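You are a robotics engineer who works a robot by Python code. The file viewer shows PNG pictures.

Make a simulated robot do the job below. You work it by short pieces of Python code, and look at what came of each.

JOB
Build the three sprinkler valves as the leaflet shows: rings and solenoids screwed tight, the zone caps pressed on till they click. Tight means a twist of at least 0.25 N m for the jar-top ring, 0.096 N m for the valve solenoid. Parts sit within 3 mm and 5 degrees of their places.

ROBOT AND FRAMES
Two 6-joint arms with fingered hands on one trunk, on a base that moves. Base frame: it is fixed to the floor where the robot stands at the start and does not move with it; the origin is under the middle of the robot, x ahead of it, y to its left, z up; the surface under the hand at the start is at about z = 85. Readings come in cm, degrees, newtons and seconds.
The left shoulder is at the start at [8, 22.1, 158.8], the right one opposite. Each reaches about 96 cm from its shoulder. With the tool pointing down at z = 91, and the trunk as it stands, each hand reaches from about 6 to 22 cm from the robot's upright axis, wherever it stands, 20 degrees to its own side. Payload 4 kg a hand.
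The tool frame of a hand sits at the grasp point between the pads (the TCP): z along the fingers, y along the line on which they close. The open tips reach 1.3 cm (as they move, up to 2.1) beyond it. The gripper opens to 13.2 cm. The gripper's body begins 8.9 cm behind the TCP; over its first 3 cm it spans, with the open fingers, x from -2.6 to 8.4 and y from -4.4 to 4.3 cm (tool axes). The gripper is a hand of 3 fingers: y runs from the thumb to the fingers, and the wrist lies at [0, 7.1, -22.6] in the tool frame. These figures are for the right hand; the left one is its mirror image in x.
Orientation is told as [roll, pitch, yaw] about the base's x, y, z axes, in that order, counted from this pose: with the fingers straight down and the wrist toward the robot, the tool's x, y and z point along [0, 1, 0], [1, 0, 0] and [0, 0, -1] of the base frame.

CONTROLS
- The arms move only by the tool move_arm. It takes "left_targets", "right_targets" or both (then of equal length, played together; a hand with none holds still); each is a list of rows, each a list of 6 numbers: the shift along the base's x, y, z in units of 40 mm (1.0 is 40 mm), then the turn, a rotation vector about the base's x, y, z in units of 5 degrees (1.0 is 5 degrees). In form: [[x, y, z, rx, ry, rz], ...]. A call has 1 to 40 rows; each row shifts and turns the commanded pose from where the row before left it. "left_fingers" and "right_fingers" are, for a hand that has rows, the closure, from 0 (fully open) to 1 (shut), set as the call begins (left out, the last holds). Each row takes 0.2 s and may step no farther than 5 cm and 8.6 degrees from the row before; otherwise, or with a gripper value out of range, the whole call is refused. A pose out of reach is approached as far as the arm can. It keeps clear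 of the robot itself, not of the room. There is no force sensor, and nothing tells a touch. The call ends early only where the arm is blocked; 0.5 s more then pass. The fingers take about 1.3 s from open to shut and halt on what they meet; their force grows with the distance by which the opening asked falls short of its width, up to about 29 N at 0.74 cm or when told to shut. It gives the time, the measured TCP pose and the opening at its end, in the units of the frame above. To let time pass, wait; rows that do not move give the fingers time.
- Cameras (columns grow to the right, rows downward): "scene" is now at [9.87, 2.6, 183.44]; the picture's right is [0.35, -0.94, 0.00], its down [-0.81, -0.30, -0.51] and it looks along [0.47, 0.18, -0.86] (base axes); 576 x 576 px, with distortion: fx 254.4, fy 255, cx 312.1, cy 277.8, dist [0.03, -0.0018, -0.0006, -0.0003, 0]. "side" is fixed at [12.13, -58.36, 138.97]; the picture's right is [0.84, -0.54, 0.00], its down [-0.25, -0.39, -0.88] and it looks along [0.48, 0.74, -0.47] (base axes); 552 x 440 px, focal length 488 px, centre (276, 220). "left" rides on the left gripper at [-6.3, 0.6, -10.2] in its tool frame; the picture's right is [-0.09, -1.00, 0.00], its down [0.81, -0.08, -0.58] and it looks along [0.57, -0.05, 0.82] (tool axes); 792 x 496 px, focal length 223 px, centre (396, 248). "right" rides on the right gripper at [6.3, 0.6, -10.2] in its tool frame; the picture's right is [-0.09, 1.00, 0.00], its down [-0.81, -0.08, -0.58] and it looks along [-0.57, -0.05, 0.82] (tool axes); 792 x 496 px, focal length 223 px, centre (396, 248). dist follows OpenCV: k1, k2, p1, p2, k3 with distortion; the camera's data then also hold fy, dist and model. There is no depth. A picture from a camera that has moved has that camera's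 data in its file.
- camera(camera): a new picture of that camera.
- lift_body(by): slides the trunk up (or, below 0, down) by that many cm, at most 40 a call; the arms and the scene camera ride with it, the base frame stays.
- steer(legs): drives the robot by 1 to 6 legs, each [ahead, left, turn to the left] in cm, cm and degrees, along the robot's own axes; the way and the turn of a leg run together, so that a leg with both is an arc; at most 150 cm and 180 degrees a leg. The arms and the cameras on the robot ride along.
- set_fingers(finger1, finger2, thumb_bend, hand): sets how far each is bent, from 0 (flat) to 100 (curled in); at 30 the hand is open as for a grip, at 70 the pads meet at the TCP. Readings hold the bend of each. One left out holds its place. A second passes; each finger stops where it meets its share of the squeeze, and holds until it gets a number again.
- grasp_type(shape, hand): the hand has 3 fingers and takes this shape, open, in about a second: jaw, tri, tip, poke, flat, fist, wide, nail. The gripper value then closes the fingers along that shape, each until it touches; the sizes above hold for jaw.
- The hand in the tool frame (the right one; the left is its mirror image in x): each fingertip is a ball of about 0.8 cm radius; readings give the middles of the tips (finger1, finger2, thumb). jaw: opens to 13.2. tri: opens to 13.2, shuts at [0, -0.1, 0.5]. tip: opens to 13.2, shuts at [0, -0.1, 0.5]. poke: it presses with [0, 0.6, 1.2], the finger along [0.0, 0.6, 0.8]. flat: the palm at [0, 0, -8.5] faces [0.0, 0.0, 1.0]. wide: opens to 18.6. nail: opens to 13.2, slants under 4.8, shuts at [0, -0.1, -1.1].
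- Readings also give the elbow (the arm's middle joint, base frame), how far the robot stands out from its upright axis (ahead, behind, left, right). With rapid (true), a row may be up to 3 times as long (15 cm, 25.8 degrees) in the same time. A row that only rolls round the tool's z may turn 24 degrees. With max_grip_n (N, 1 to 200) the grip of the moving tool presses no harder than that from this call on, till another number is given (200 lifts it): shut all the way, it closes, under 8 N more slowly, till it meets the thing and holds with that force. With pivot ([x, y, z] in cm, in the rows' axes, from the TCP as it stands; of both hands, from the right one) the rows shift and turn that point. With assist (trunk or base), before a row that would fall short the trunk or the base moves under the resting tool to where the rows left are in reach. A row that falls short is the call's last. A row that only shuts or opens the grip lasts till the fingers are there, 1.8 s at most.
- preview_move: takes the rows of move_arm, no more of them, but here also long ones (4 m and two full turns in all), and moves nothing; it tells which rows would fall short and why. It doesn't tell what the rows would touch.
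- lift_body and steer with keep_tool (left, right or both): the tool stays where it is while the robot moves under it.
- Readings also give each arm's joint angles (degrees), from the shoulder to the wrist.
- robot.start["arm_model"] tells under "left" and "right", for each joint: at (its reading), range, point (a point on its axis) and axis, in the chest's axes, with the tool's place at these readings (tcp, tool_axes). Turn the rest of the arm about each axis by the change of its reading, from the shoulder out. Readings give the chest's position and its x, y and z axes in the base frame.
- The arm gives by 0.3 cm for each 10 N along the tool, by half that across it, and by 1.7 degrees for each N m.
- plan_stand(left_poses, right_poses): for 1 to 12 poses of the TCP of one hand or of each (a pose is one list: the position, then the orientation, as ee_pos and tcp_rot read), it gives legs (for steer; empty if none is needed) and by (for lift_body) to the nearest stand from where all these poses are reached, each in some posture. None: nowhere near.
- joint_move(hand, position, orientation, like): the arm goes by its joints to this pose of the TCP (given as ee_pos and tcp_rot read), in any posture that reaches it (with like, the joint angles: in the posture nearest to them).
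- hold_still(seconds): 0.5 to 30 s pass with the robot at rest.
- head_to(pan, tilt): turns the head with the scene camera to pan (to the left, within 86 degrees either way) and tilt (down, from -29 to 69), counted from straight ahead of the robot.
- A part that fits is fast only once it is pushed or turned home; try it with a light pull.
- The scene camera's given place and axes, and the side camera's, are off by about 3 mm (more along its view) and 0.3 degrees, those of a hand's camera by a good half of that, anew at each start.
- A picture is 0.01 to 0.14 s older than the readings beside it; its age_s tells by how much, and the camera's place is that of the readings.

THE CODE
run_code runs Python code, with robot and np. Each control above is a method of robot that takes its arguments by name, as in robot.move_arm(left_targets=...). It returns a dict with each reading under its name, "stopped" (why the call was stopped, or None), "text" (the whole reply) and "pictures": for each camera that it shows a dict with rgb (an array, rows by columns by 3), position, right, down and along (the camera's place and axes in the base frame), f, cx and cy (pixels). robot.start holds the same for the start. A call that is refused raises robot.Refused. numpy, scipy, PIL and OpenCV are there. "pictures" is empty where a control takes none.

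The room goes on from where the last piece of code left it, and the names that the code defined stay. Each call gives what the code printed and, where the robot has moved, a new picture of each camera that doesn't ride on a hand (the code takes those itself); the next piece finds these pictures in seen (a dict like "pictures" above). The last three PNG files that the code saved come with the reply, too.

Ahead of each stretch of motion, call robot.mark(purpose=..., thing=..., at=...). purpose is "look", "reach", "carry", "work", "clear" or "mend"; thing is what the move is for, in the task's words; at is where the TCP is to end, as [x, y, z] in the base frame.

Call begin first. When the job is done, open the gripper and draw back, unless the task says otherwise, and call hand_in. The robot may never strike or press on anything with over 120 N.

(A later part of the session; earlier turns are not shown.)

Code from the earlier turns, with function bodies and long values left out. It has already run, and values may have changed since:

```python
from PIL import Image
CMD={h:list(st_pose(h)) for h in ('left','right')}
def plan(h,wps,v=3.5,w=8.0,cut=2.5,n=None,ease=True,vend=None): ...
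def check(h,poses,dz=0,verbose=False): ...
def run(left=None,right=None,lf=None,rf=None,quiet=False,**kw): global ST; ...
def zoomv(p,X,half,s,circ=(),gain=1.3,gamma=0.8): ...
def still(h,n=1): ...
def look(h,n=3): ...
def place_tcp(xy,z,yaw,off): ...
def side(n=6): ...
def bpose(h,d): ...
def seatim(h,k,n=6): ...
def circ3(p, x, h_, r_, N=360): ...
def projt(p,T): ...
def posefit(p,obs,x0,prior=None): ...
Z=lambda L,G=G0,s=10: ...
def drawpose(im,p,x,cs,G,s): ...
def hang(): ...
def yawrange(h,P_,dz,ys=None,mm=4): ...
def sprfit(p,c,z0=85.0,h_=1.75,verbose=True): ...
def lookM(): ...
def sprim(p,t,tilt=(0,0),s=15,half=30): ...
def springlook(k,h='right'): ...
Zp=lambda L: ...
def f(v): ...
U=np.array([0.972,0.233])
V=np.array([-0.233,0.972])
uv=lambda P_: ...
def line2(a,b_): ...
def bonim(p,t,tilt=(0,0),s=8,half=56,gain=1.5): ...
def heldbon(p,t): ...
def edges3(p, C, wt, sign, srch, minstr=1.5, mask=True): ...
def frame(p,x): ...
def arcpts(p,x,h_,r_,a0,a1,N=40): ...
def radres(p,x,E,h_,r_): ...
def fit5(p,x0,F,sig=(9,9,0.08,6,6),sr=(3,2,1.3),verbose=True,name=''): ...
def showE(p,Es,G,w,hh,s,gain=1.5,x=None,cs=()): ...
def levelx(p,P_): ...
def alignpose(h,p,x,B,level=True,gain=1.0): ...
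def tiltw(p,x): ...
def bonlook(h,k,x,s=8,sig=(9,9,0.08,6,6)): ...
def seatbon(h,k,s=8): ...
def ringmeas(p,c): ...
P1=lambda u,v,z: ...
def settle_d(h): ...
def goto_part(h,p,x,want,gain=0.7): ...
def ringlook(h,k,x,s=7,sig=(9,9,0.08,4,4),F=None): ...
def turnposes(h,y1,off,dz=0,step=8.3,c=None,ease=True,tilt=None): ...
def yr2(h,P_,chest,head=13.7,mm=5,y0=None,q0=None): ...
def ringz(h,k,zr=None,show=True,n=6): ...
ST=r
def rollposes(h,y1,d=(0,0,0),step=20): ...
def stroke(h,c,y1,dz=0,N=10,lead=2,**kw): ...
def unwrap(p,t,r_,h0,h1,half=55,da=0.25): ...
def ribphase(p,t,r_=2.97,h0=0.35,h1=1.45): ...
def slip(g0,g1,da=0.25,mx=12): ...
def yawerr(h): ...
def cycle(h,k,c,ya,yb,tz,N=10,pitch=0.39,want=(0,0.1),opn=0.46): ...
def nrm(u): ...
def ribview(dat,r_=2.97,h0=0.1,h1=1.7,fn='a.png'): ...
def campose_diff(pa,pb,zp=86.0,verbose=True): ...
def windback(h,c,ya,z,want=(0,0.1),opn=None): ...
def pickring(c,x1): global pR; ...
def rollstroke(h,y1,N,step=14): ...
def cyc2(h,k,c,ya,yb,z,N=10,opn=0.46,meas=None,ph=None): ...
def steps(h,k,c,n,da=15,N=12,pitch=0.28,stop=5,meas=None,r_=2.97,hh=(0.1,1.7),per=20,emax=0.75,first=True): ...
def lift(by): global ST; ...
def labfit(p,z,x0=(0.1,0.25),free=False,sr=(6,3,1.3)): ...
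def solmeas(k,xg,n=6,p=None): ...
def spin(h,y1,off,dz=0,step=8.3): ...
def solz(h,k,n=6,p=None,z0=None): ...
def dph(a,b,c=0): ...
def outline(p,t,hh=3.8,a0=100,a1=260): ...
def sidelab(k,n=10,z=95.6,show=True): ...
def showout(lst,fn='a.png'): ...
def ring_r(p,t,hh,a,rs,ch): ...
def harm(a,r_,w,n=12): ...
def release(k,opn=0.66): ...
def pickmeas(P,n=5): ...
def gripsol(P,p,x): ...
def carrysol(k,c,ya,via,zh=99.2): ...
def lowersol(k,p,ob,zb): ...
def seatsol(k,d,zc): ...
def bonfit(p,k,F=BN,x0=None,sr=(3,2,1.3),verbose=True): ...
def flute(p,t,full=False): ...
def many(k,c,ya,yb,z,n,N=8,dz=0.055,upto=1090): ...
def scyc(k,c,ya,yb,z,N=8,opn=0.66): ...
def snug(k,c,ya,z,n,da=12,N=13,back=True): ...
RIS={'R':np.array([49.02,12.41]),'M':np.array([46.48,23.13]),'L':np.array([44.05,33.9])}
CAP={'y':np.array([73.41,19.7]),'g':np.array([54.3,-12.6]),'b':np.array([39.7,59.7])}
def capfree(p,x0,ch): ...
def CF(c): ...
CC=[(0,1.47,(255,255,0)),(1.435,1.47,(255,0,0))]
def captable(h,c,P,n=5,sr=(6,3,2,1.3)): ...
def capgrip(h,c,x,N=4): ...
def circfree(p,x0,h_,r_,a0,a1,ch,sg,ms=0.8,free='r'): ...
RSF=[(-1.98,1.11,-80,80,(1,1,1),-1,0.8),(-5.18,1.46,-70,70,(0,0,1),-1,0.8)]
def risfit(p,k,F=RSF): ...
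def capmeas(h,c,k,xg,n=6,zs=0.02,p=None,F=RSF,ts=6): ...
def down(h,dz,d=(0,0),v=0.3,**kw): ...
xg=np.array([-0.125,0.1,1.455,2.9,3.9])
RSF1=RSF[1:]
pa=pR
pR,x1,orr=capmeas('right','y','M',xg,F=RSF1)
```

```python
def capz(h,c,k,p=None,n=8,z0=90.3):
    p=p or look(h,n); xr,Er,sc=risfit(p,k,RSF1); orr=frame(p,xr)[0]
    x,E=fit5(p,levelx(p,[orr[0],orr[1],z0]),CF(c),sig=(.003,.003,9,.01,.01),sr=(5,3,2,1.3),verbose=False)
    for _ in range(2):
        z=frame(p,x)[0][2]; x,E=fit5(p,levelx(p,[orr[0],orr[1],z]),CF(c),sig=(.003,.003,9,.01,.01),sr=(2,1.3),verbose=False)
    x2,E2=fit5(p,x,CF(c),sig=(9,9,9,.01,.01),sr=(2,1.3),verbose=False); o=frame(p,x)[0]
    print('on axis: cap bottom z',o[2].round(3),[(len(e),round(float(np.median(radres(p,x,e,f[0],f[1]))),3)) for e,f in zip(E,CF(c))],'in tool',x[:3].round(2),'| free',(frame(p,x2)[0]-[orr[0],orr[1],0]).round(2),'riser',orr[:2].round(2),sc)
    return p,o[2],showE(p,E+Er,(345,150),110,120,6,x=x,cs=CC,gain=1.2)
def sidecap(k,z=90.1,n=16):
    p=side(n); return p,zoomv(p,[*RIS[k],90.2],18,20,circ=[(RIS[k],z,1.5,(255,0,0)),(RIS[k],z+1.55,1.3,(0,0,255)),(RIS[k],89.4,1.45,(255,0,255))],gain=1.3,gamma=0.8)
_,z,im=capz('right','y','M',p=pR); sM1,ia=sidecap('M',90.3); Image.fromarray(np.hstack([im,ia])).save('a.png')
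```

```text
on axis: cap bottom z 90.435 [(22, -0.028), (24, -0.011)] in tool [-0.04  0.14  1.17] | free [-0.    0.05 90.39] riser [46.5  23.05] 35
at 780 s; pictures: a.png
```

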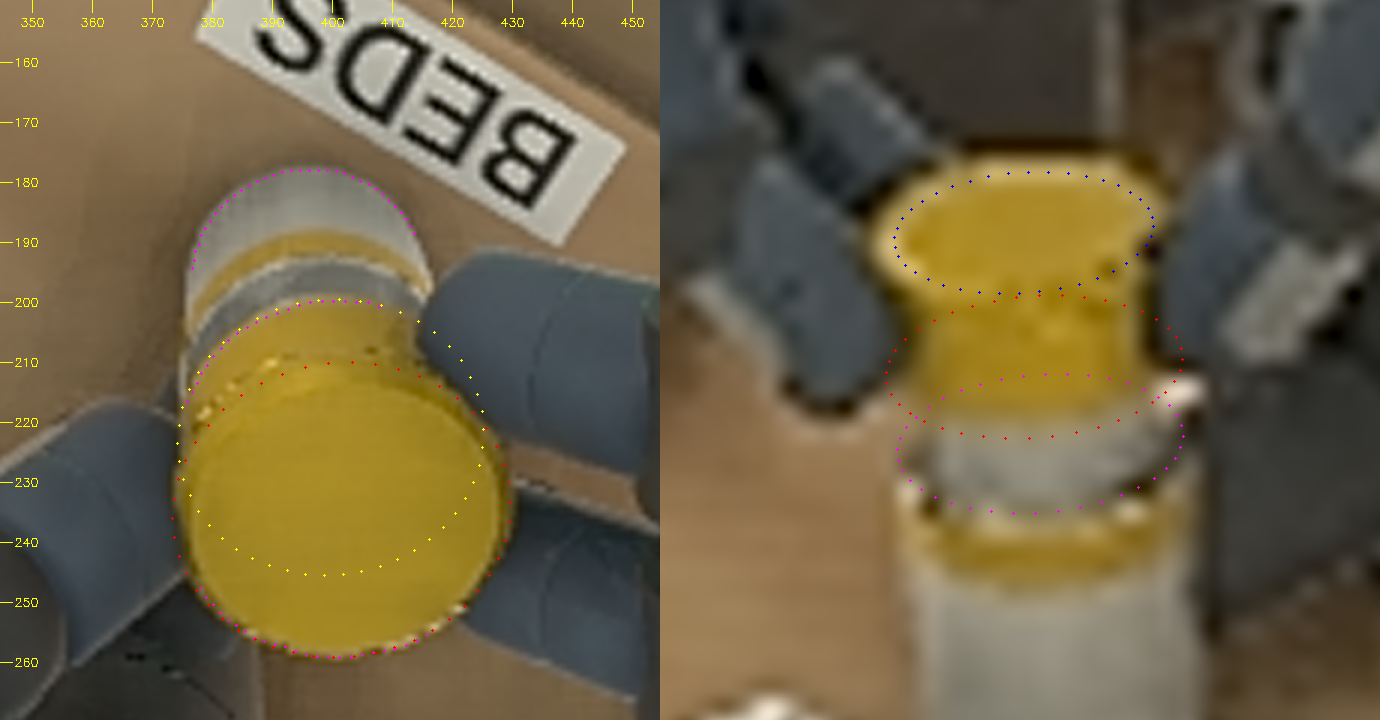

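```python
pa=pR; down('right',0.45,max_grip_n=29,rf=1.0)
pR,z,im=capz('right','y','M'); campose_diff(pa,pR); print(pR['tipsnow']); sM2,ia=sidecap('M',90.3); Image.fromarray(np.hstack([im,ia])).save('a.png')
```

```text
t=781.1 right at [46.55 22.88 91.47] rot [1.7, -3.0, 138.2] err [-0.33 -0.17  0.74] [ 0.29 -0.02  0.24] w=2.32 q=[-56.1, 4.4, 0.0, 79.9, -33.9, -99.3, -70.3] chest z 158.69
on axis: cap bottom z 90.363 [(23, 0.013), (24, 0.012)] in tool [-0.09  0.17  1.16] | free [-0.02 -0.03 90.42] riser [46.53 23.06] 35
hand turned [-0.02 -0.08 -0.06] moved [-0.01  0.   -0.13] 400 pts, med res 0.027
[[1.22, 1.74, 0.45], [-1.27, 1.67, 0.41], [0.06, -1.76, 0.31]]
at 781 s; pictures: scene, side, a.png
```

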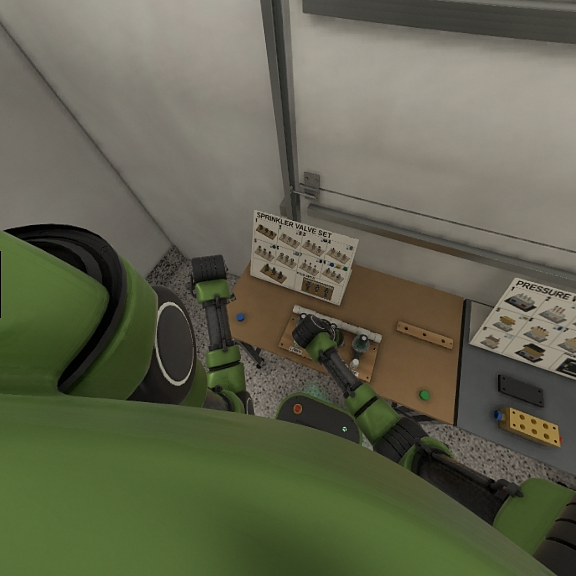

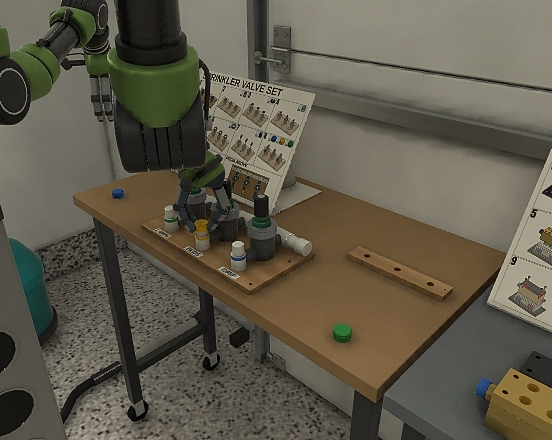

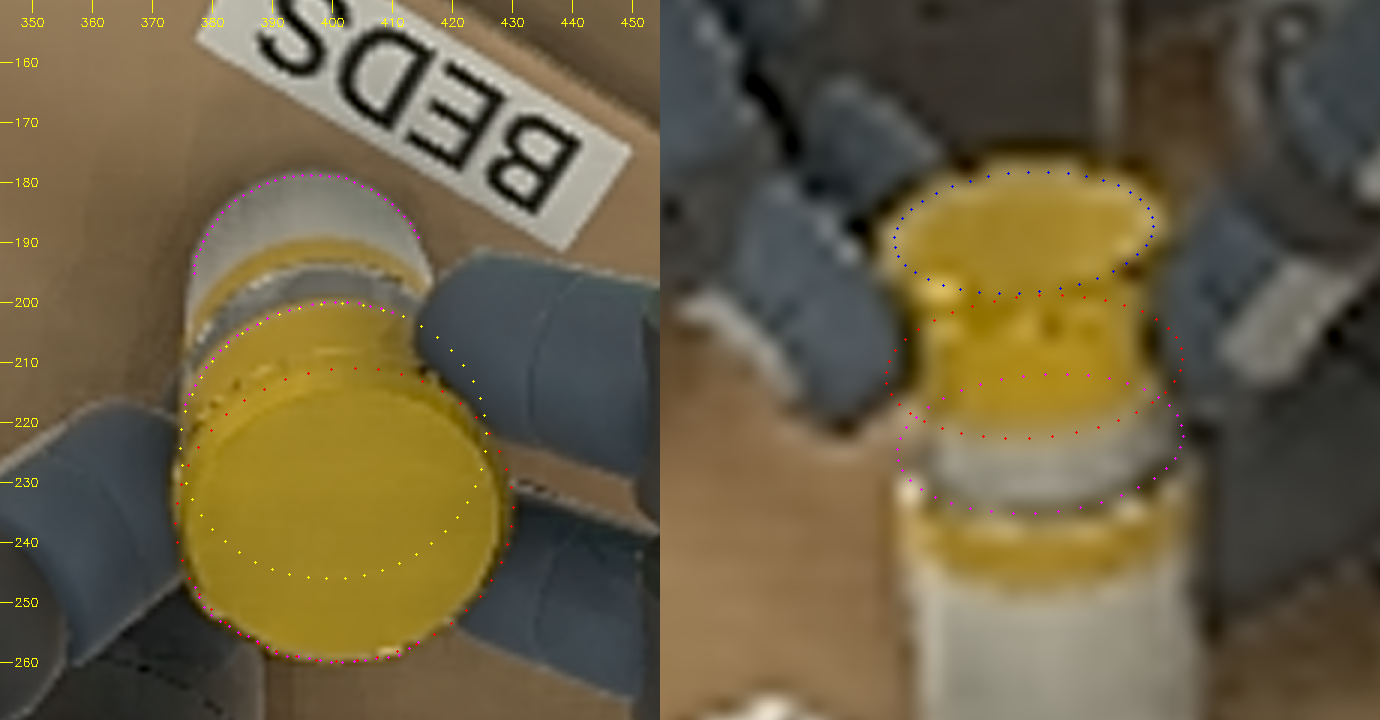

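```python
pa=pR; down('right',0.4)
pR,z,im=capz('right','y','M'); campose_diff(pa,pR); print(pR['tipsnow']); sM3,ia=sidecap('M',90.3); Image.fromarray(np.hstack([im,ia])).save('a.png')
```

```text
t=781.8 right at [46.64 22.9  91.39] rot [1.6, -3.0, 138.2] err [-0.24 -0.15  1.06] [ 0.36 -0.09  0.23] w=2.43 q=[-56.0, 4.5, 0.0, 79.4, -34.0, -99.0, -70.1] chest z 158.77
on axis: cap bottom z 90.344 [(22, 0.005), (24, 0.0)] in tool [-0.04  0.18  0.98] | free [-0.   -0.01 90.36] riser [46.52 23.07] 35
hand turned [ 0.03 -0.09 -0.04] moved [ 0.01  0.02 -0.11] 400 pts, med res 0.025
[[1.22, 1.74, 0.45], [-1.27, 1.67, 0.41], [0.07, -1.76, 0.2]]
at 782 s; pictures: scene, side, a.png
```

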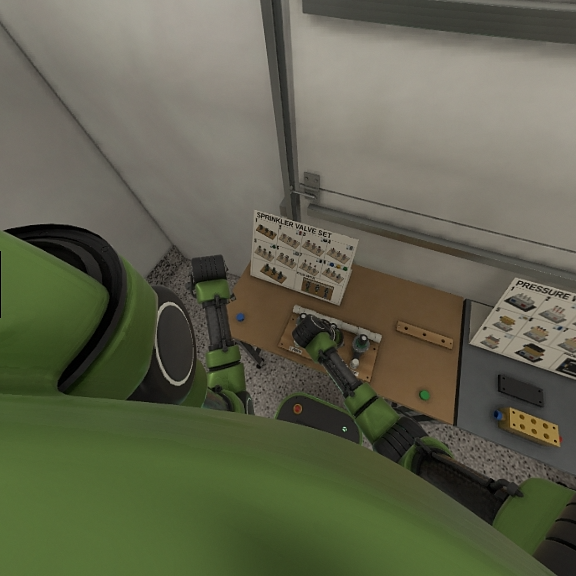

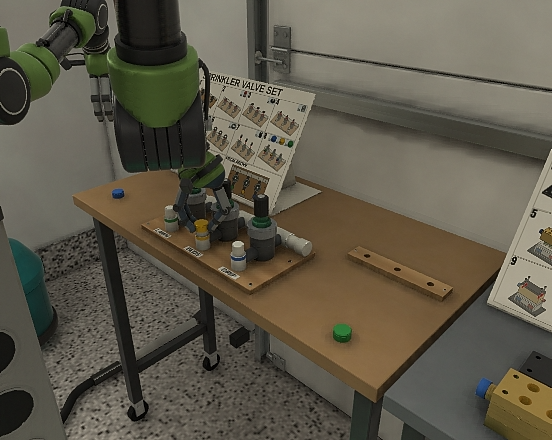

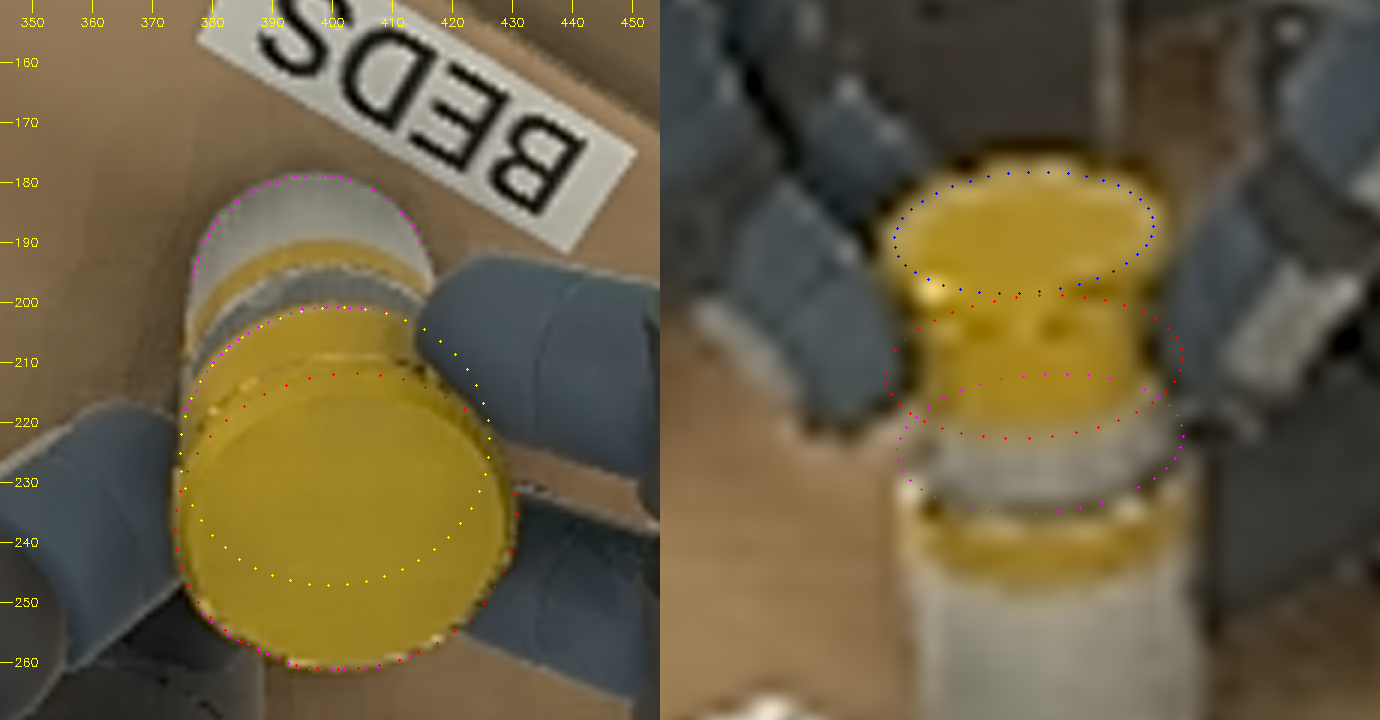

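```python
down('right',-1.1,v=0.6)
pa,z,im0=capz('right','y','M',n=5)
run(right=still('right',1),rf=1.0,max_grip_n=4)
down('right',-0.45,v=0.25)
pR,z,im=capz('right','y','M'); campose_diff(pa,pR); print(pR['tipsnow']); sM4,ia=sidecap('M',90.3); Image.fromarray(np.hstack([im,ia])).save('a.png')
```

```text
t=782.5 right at [46.5  22.79 91.57] rot [1.9, -3.1, 138.1] err [-0.38 -0.26  0.14] [0.21 0.18 0.15] w=2.35 q=[-56.2, 4.2, 0.0, 80.3, -33.9, -99.6, -70.3] chest z 158.79
on axis: cap bottom z 90.333 [(24, 0.005), (24, 0.004)] in tool [-0.07  0.18  1.13] | free [ 0.   -0.01 90.34] riser [46.49 23.12] 35
t=783.3 right at [46.51 22.91 91.64] rot [1.8, -3.1, 138.1] err [-0.37 -0.14  0.21] [0.28 0.12 0.14] w=2.19 q=[-56.3, 4.2, 0.0, 80.3, -34.0, -99.6, -70.2] chest z 158.7
t=784.1 right at [46.62 22.91 91.7 ] rot [2.0, -3.1, 138.2] err [-0.26 -0.14 -0.18] [0.13 0.25 0.25] w=2.17 q=[-56.2, 4.2, 0.0, 80.7, -34.0, -99.9, -70.6] chest z 158.68
on axis: cap bottom z 90.327 [(26, 0.005), (25, -0.0)] in tool [-0.07  0.1   1.36] | free [-0.01 -0.01 90.34] riser [46.54 23.08] 35
hand turned [-0.04  0.08  0.14] moved [-0.01 -0.    0.15] 400 pts, med res 0.046
[[1.22, 1.77, 0.64], [-1.14, 1.79, 0.48], [0.0, -1.99, 0.43]]
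at 784 s; pictures: scene, side, a.png
```

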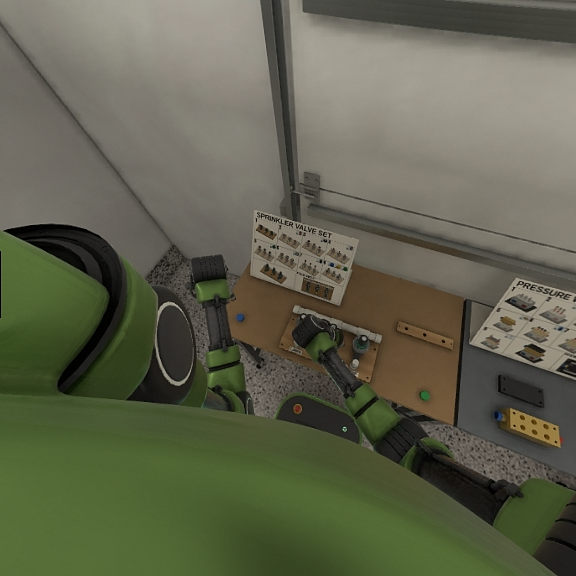

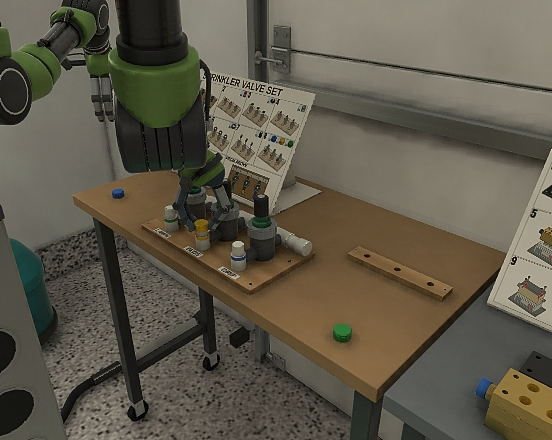

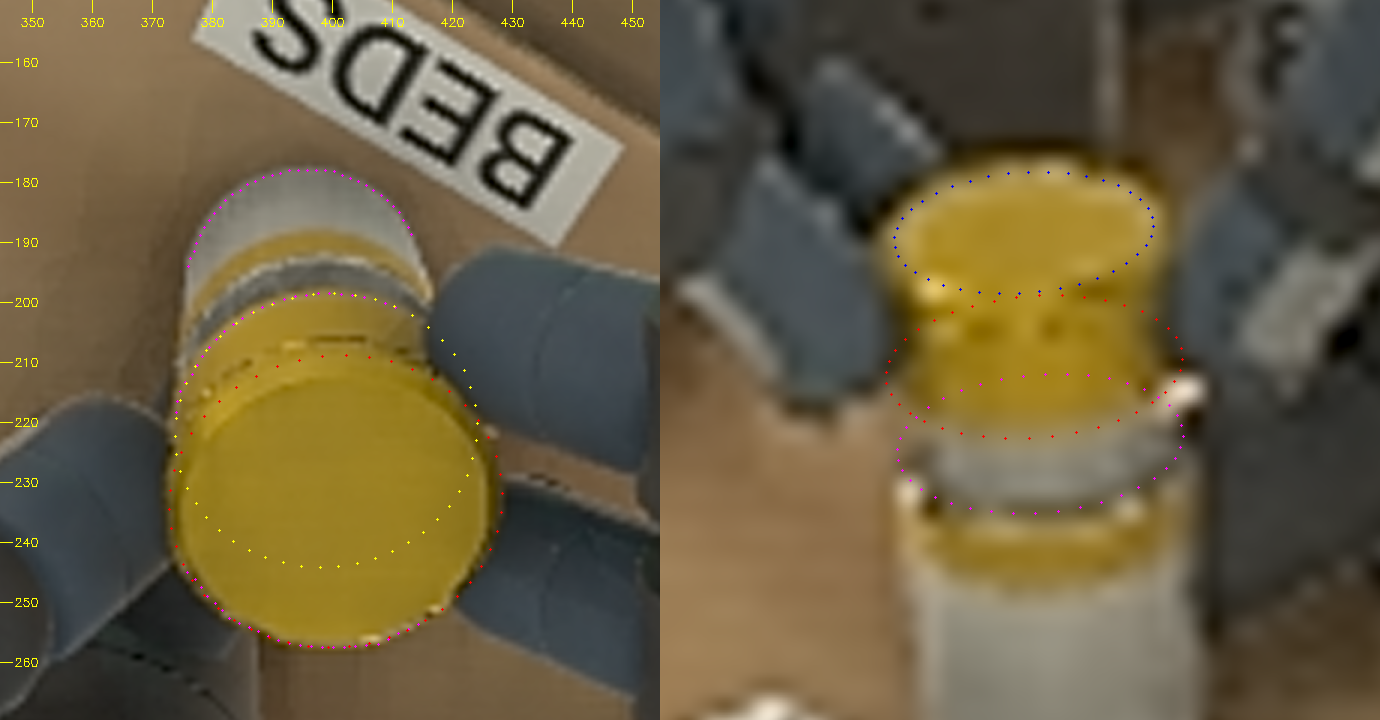

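```python
robot.mark(purpose='clear',thing='yellow zone cap',at=[46.6,23.0,102.5])
run(right=still('right',1),rf=0.64,quiet=True)
c0=CMD['right'][0]; Pg=CAP['g']+[0.4,0.2]; yp=140
wps=[(c0[0],c0[1],97,139),(c0[0]-0.3,c0[1],103,146),(49.5,8,102.3,143),(Pg[0]-0.5,Pg[1]+2,94,yp),(*Pg,91.0,yp),(*Pg,88.2,yp)]
ps_=plan('right',wps,v=3.6,w=7.5,cut=1.6); w_=check('right',ps_+[np.array([*Pg,86.3,yp,0,0])]); print(np.array(ps_).round(1),w_); assert w_[0][0]>4
robot.mark(purpose='reach',thing='green zone cap',at=[54.4,-12.7,86.4])
run(right=ps_+ps_[-1:]*2)
pR,x1=captable('right','g',CAP['g'],n=6)
```

```text
[[ 46.9  23.1  93.9 138.4   1.2  -1.7]
 [ 46.8  23.1  97.4 139.7   0.1  -0.1]
 [ 46.7  23.1 101.  143.7   0.    0. ]
 [ 47.   20.8 102.9 145.6   0.    0. ]
 [ 47.7  17.3 102.7 144.9   0.    0. ]
 [ 48.4  13.8 102.6 144.2   0.    0. ]
 [ 49.1  10.3 102.4 143.5   0.    0. ]
 [ 49.8   6.8 101.8 142.8   0.    0. ]
 [ 50.6   3.6 100.3 142.3   0.    0. ]
 [ 51.4   0.5  98.9 141.8   0.    0. ]
 [ 52.2  -2.7  97.5 141.2   0.    0. ]
 [ 53.1  -5.9  96.  140.7   0.    0. ]
 [ 53.9  -9.1  94.6 140.2   0.    0. ]
 [ 54.5 -11.6  92.2 140.    0.    0. ]
 [ 54.7 -12.4  89.5 140.    0.    0. ]
 [ 54.7 -12.4  88.2 140.    0.    0. ]] ((np.float64(5.4), 3, array([ -57.,   -0.,  104.,  -41., -110.,  -88.])), array([   6.,  -22.,   95.,  -38.,  -50., -113.]))
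t=789.6 right at [ 54.49 -12.93  88.42] rot [-0.1, -0.2, 140.0] err [-0.21 -0.53  0.22] [ 0.21  0.09 -0.  ] w=4.61 q=[8.0, -24.0, 0.0, 100.2, -35.5, -51.7, -118.0] chest z 158.69
cap pose [0.196, 0.337, 3.39, -0.079, 0.202] [(34, -0.008), (45, -0.011)]
  at [ 54.15 -12.79  85.  ] tcp [ 54.54 -12.87  88.39]
at 790 s; pictures: scene, side, a.png
```

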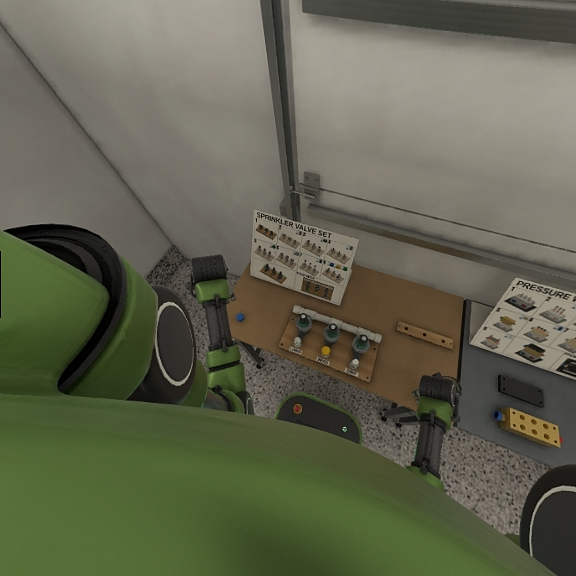

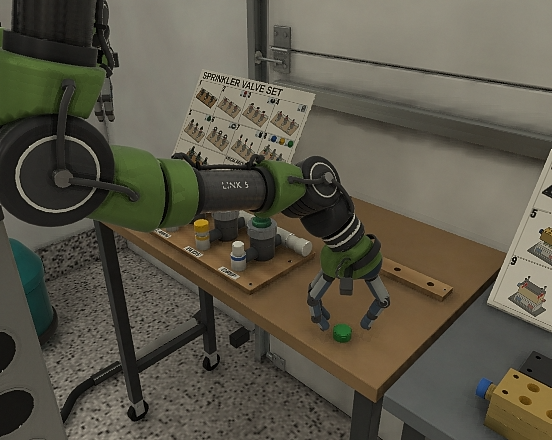

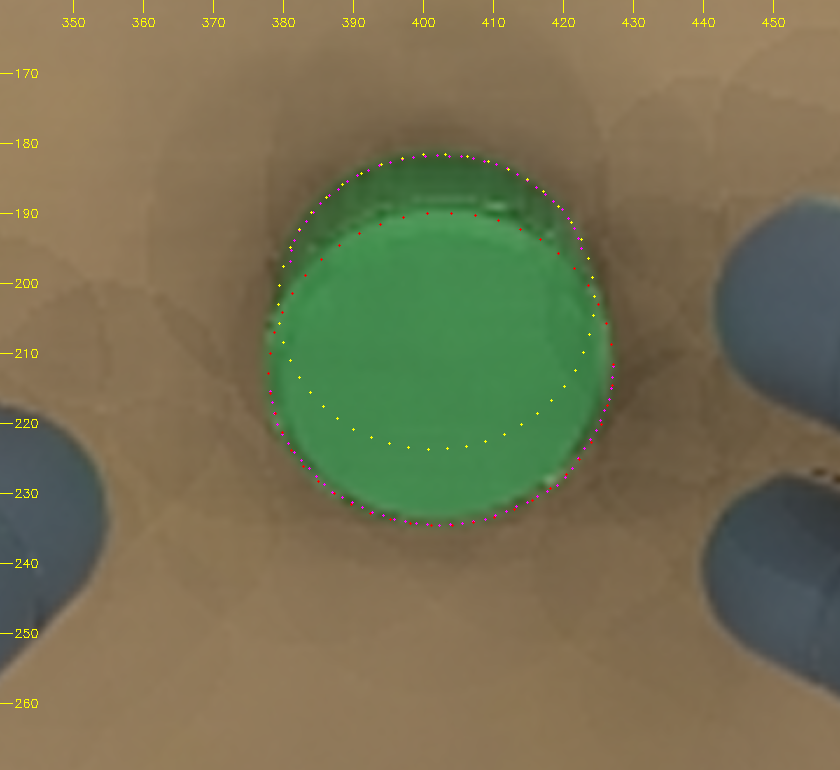

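```python
Pg_=frame(pR,x1)[0][:2]
d=goto_part('right',pR,x1,(0,0.17,1.40),gain=0.5); print(d)
ps_=plan('right',[bpose('right',d)],v=0.9); run(right=ps_+ps_[-1:])
pR,x1=captable('right','g',Pg_)
```

```text
[-0.24 -0.24 -1.9 ]
t=790.7 right at [ 54.12 -12.8   86.49] rot [-0.1, -0.2, 140.0] err [-0.34 -0.16  0.19] [ 0.21  0.09 -0.  ] w=4.64 q=[7.8, -23.3, 0.0, 96.2, -37.2, -49.1, -115.3] chest z 158.7
cap pose [0.003, 0.08, 1.481, -0.023, 0.205] [(35, 0.001), (45, -0.002)]
  at [ 54.16 -12.79  85.  ] tcp [ 54.23 -12.84  86.48]
at 791 s; pictures: scene, side, a.png
```

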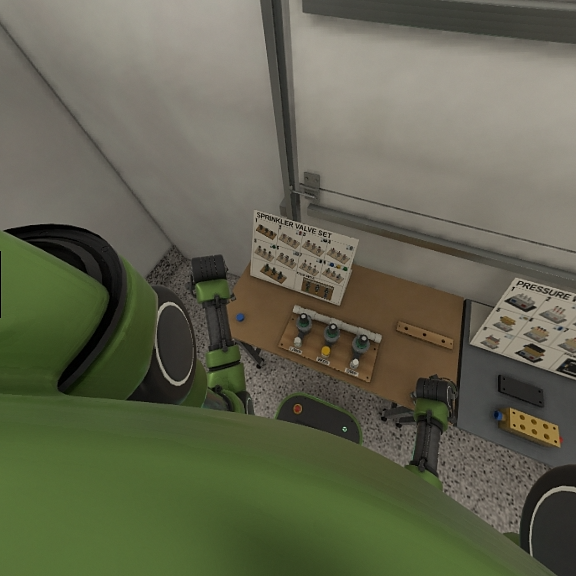

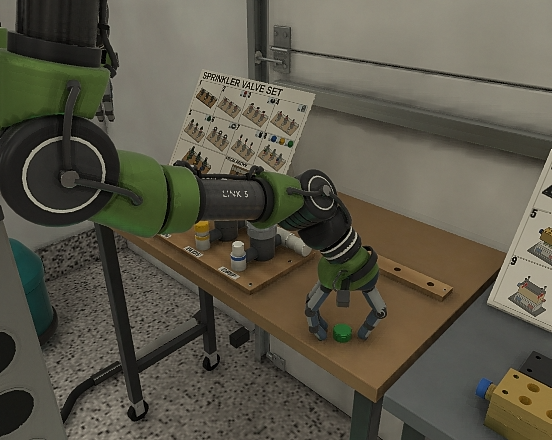

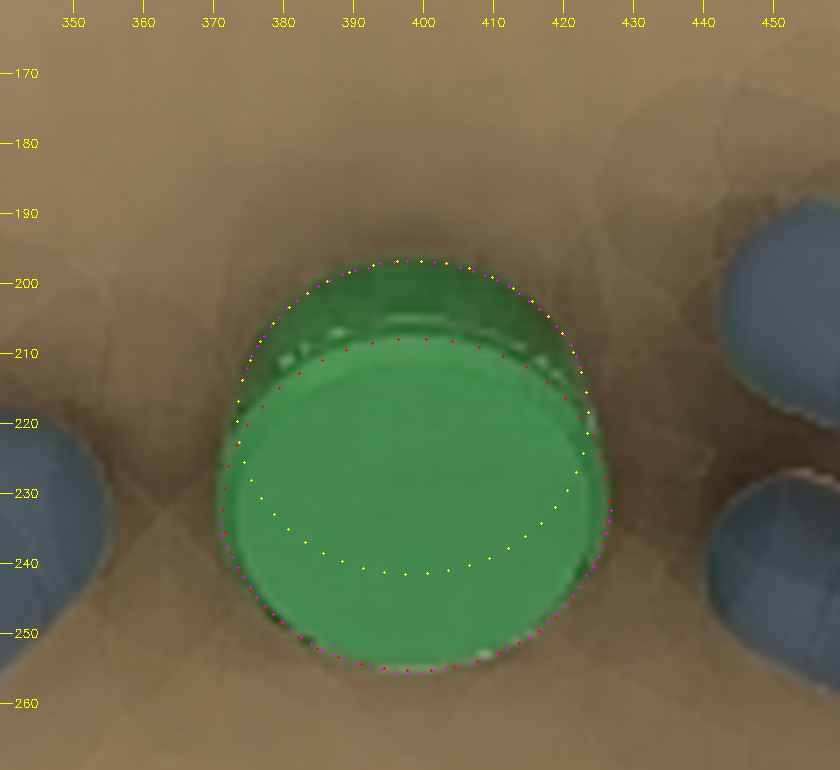

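```python
pR,x1=capgrip('right','g',x1)
xg=x1.copy(); c0=CMD['right'][0]; ye=135
Pt=place_tcp(RIS['L']-np.array([-0.35,-0.15]),94.2,ye,xg[:2]); A=RIS['R']-3.5*U; B=RIS['M']-3.5*U+3*V
wps=[(c0[0],c0[1],90.5,140),(*A,96.2,140),(*B,96.2,138),(*Pt[:2],96.0,ye),(*Pt,ye)]
ps_=[np.array([*(c0+[0,0,0.7]),140,0,0])]; sv=CMD['right'][0].copy(); CMD['right'][0]=ps_[0][:3].copy(); ps_+=plan('right',wps,v=3.5,w=7.5,cut=1.8); CMD['right'][0]=sv
print(np.array(ps_)[:,:4].round(1),check('right',ps_+[np.array([*Pt[:2],90.2,ye,0,0])]))
```

```text
t=791.5 right at [ 54.32 -12.9   86.45] rot [-0.1, -0.1, 140.0] err [-0.14 -0.26  0.15] [ 0.14  0.01 -0.  ] w=2.81 q=[7.8, -23.3, 0.0, 96.2, -37.3, -49.0, -115.2] chest z 158.69
[[1.25, 2.29, 0.57], [-1.23, 2.32, 0.49], [-0.05, -2.41, 0.52]]
gripped pose [-0.01, 0.152, 1.484, 1.908, -0.621] [(30, -0.002), (38, -0.005)]
[-0.8 -2. ]
[[ 54.5 -12.6  87.  140. ]
 [ 54.5 -12.6  88.9 140. ]
 [ 53.7 -10.5  91.  140. ]
 [ 52.5  -7.4  91.7 140. ]
 [ 51.4  -4.3  92.5 140. ]
 [ 50.3  -1.1  93.2 140. ]
 [ 49.1   2.   93.9 140. ]
 [ 48.    5.1  94.7 140. ]
 [ 46.8   8.3  95.4 140. ]
 [ 45.7  11.4  96.1 139.9]
 [ 44.9  14.7  96.2 139.5]
 [ 44.1  18.1  96.2 139. ]
 [ 43.3  21.4  96.2 138.6]
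 [ 42.6  24.7  96.2 138. ]
 [ 43.1  28.1  96.1 137. ]
 [ 43.9  31.4  96.1 135.9]
 [ 44.5  33.9  95.4 135. ]
 [ 44.5  33.9  94.2 135. ]] ((np.float64(5.5), 13, array([ -64.,    5.,   87.,  -36., -110.,  -68.])), array([-64.,  25.,  48., -33., -96., -54.]))
at 792 s; pictures: scene, side, a.png
```

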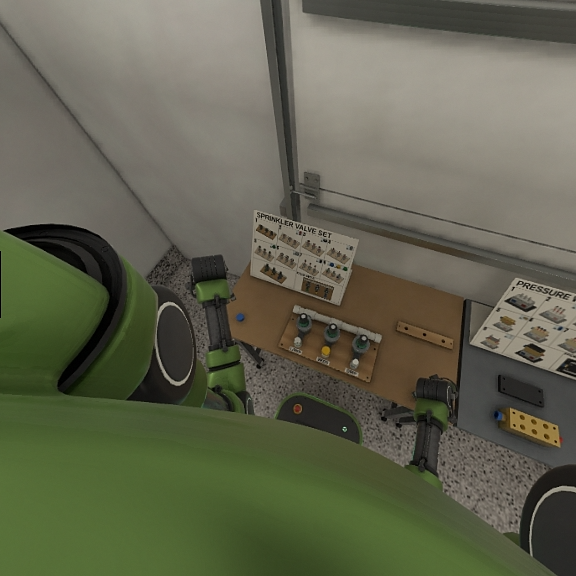

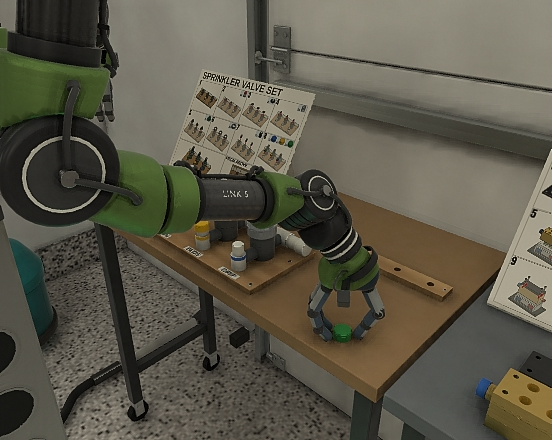

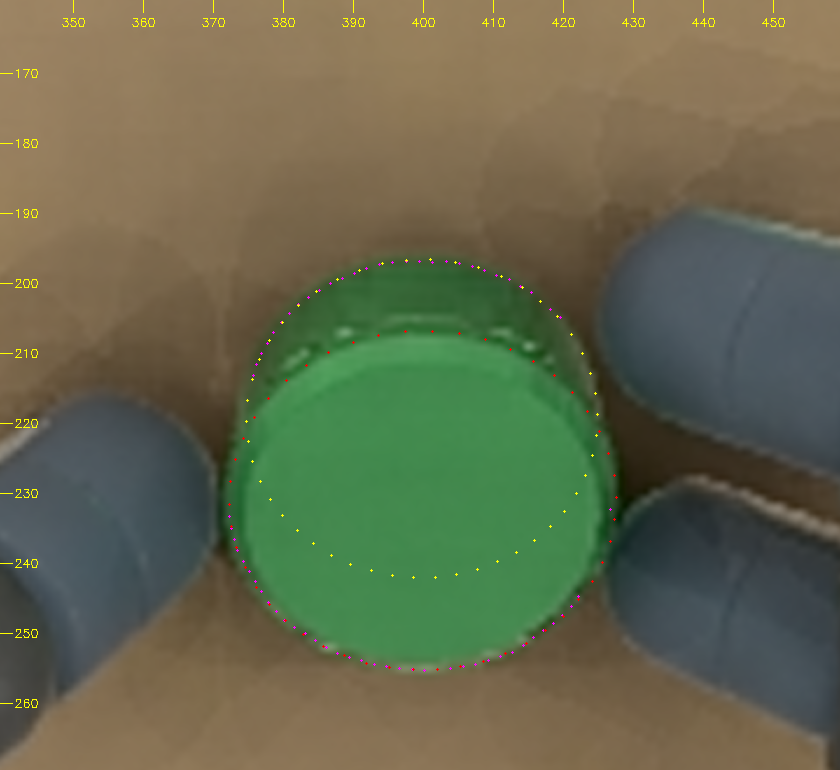

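```python
run(right=still('right',3))
pR=look('right',6); print(pR['tipsnow']); x1,E=fit5(pR,xg,CF('g'),sig=(9,9,0.02,6,6),sr=(4,2,1.3),name='gripped'); print(tiltw(pR,x1))
Image.fromarray(showE(pR,E,(340,160),120,110,7,x=x1,cs=CC,gain=1.3)).save('a.png')
```

```text
t=792.3 right at [ 54.32 -12.91  86.43] rot [-0.1, 0.0, 140.2] err [-0.14 -0.27  0.13] [ 0.08 -0.06  0.2 ] w=2.13 q=[7.8, -23.3, 0.0, 96.2, -37.4, -49.0, -115.2] chest z 158.69
[[1.23, 1.96, 0.51], [-1.21, 2.01, 0.53], [-0.05, -2.05, 0.36]]
gripped pose [-0.044, 0.172, 1.481, 2.218, 0.761] [(26, 0.005), (27, 0.007)]
[-2.1 -1.3]
at 792 s; pictures: scene, side, a.png
```

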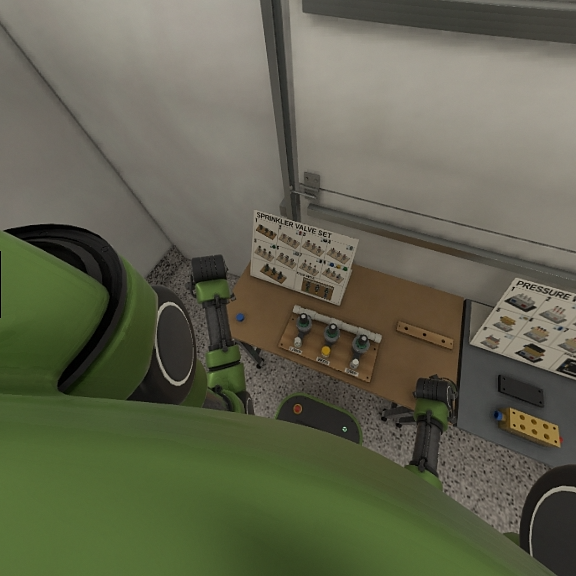

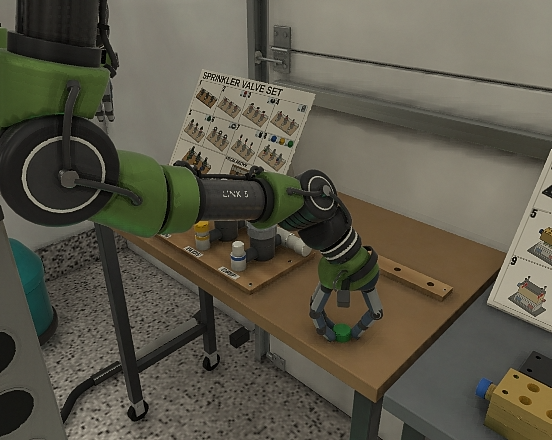

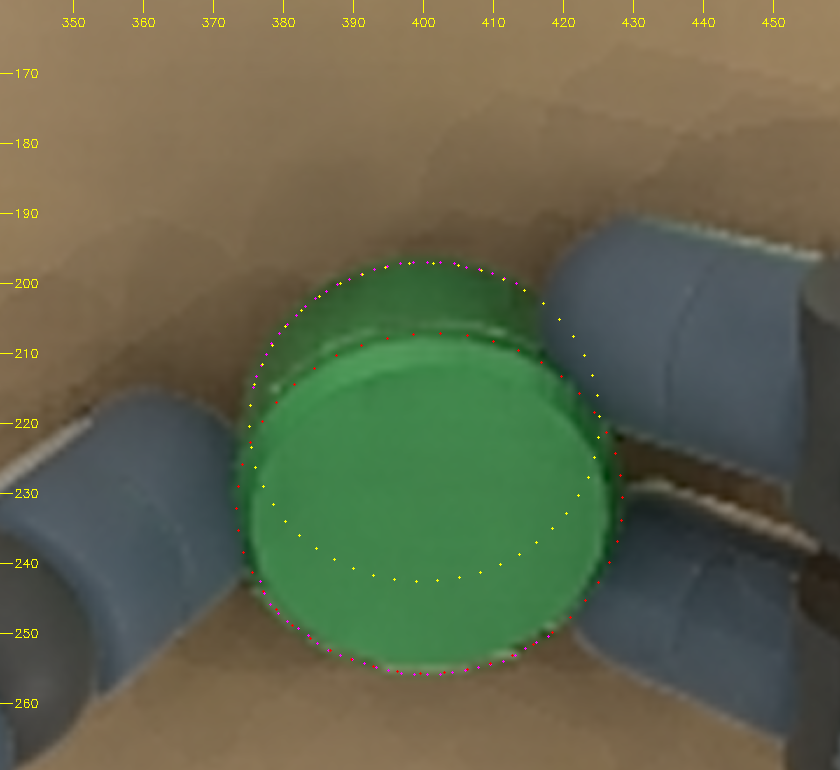

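```python
xg=x1.copy()
robot.mark(purpose='carry',thing='green zone cap',at=[44.15,33.8,92.4])
ps_[-1][2]=93.7; ps_[-2][2]=95.1
run(right=ps_+ps_[-1:]*2)
pR,x1,orr=capmeas('right','g','L',xg)
```

```text
t=796.5 right at [44.32 33.52 93.63] rot [0.0, -0.4, 135.3] err [-0.18 -0.42 -0.07] [0.28 0.28 0.3 ] w=2.12 q=[-64.2, 20.5, 0.0, 61.3, -33.7, -103.3, -59.0] chest z 158.65
cap pose [-0.08, 0.14, 1.48, 2.456, 2.183] [(25, 0.0), (26, 0.001)]
   tilt [-3.2 -0.4] cap bottom [44.24 33.68 91.98] riser [43.87 33.66] 70 off [0.37 0.02] tcp [44.29 33.52 93.46] cmd z 93.7 err z -0.07 [[1.19, 1.74, 0.6], [-1.22, 1.93, 0.53], [-0.03, -1.99, 0.55]]
at 796 s; pictures: scene, side, a.png
```

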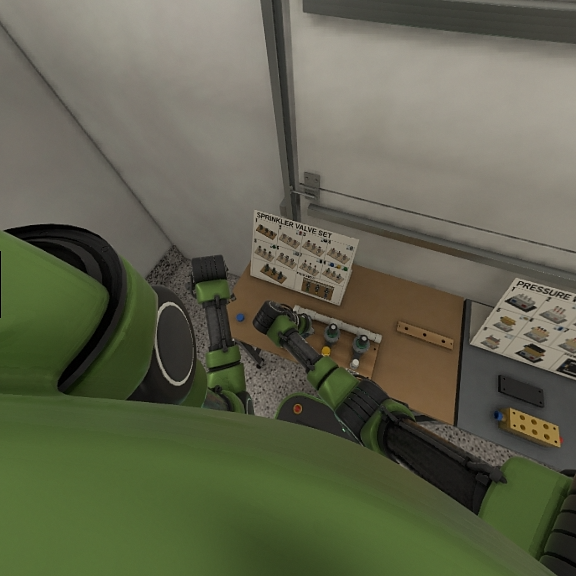

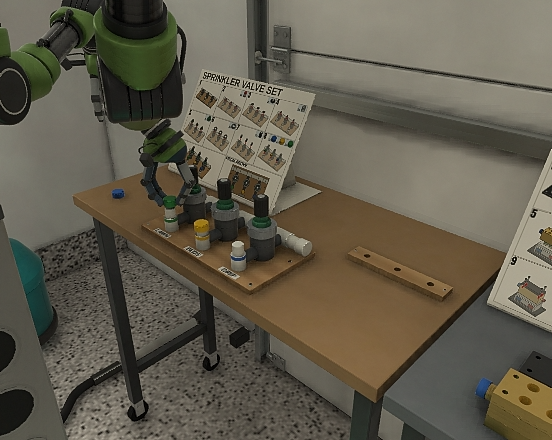

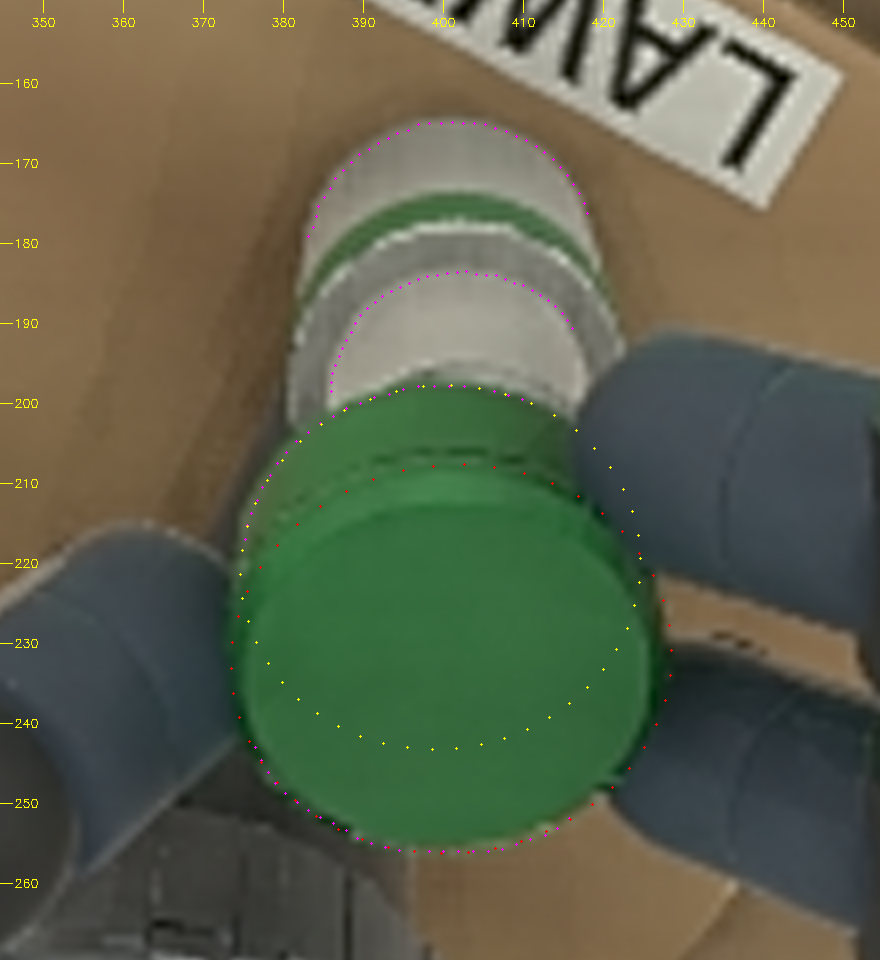

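```python
xg=x1.copy(); xl_=x1.copy(); xl_[3:]=[1.0,2.0]
w=np.array(alignpose('right',pR,xl_,[orr[0],orr[1],91.65],gain=0.9)); w[:2]-=0.55*(np.array([-0.3,-0.15])-(np.array(ST['right_ee_pos'])-CMD['right'][0])[:2]); w[2]=93.08; print(w.round(2),CMD['right'][0])
ps_=plan('right',[tuple(w)],v=0.5,w=2); print(check('right',ps_)); run(right=ps_+ps_[-1:])
pR,x1,orr=capmeas('right','g','L',xg)
```

```text
[ 44.28  33.76  93.08 134.98   1.03  -1.8 ] [44.5  33.94 93.7 ]
((np.float64(12.5), 0, array([ -64.,   22.,   59.,  -33., -102.,  -59.])), array([ -63.,   22.,   59.,  -32., -102.,  -59.]))
t=798.0 right at [43.9  33.53 92.94] rot [1.0, -2.1, 135.2] err [-0.38 -0.23 -0.14] [0.23 0.19 0.22] w=2.12 q=[-63.6, 20.1, 0.0, 61.2, -31.8, -102.2, -59.5] chest z 158.83
cap pose [-0.084, 0.135, 1.479, 2.565, 2.425] [(25, 0.001), (26, -0.006)]
   tilt [-1.4 -0.9] cap bottom [43.79 33.82 91.56] riser [43.82 33.91] 58 off [-0.04 -0.08] tcp [43.88 33.65 93.04] cmd z 93.08 err z -0.14 [[1.19, 1.74, 0.6], [-1.22, 1.93, 0.53], [-0.03, -1.99, 0.55]]
at 798 s; pictures: scene, side, a.png
```

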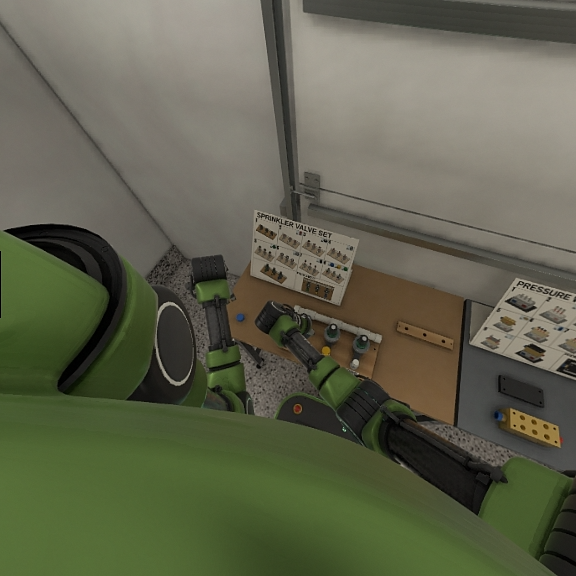

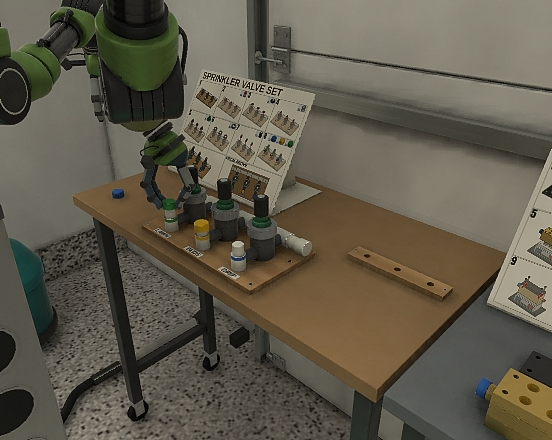

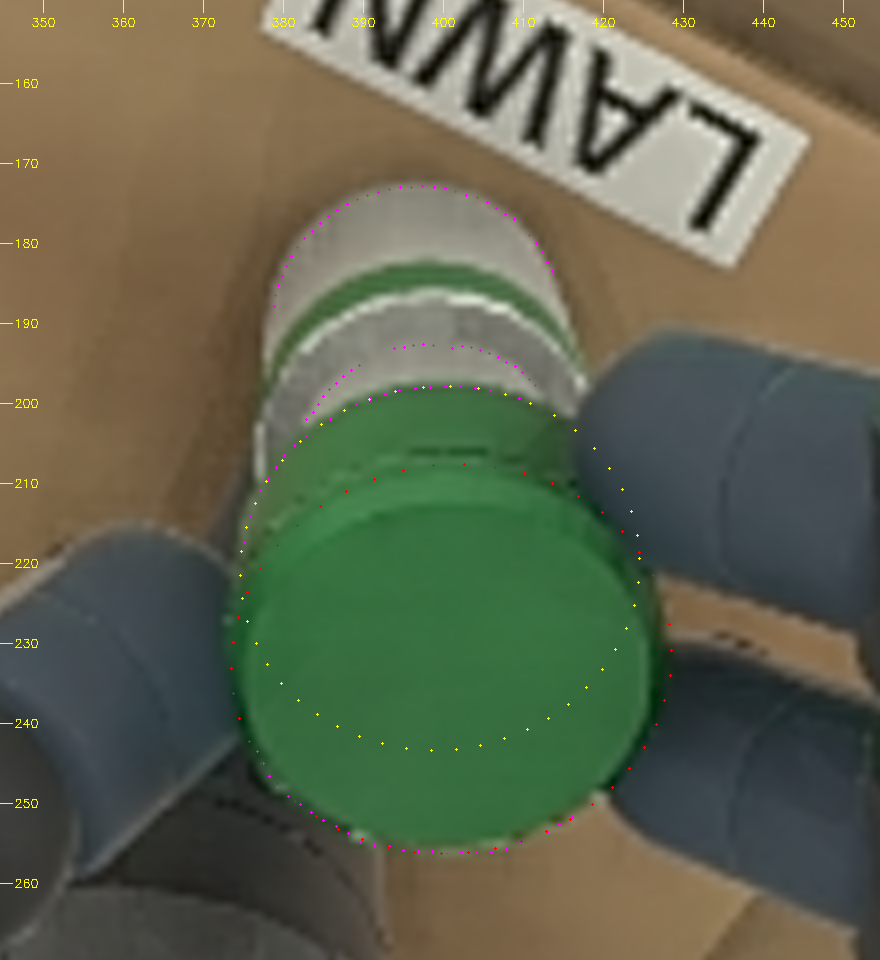

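```python
w=np.array(bpose('right',[0.04,0.08,0])); ps_=[]
for dz in (0.08,0.3,0.6,0.85,0.85): x=w.copy(); x[2]-=dz; ps_.append(x)
pa=pR; run(right=ps_)
pR,x1,orr=capmeas('right','g','L',xg,F=RSF1); campose_diff(pa,pR); _=capz('right','g','L',p=pR,z0=90.7)
```

```text
t=799.1 right at [44.03 33.64 92.28] rot [1.0, -2.1, 135.2] err [-0.29 -0.2   0.05] [0.23 0.19 0.22] w=2.19 q=[-63.6, 20.7, 0.0, 59.1, -31.6, -100.9, -58.6] chest z 158.83
cap pose [-0.121, 0.126, 1.474, 2.634, 3.6] [(27, 0.007), (27, 0.012)]
   tilt [-2.2 -0.1] cap bottom [43.92 33.87 90.74] riser [43.9  33.89] 35 off [ 0.02 -0.02] tcp [43.98 33.67 92.21] cmd z 92.23 err z 0.05 [[1.18, 1.93, 0.43], [-1.22, 1.93, 0.53], [0.07, -2.05, 0.36]]
hand turned [-0.07 -0.03  0.  ] moved [-0.03  0.09 -0.72] 399 pts, med res 0.053
on axis: cap bottom z 90.722 [(27, 0.018), (28, 0.013)] in tool [-0.12  0.15  1.49] | free [-0.05 -0.04 90.82] riser [43.9  33.89] 35
at 799 s; pictures: scene, side, a.png
```

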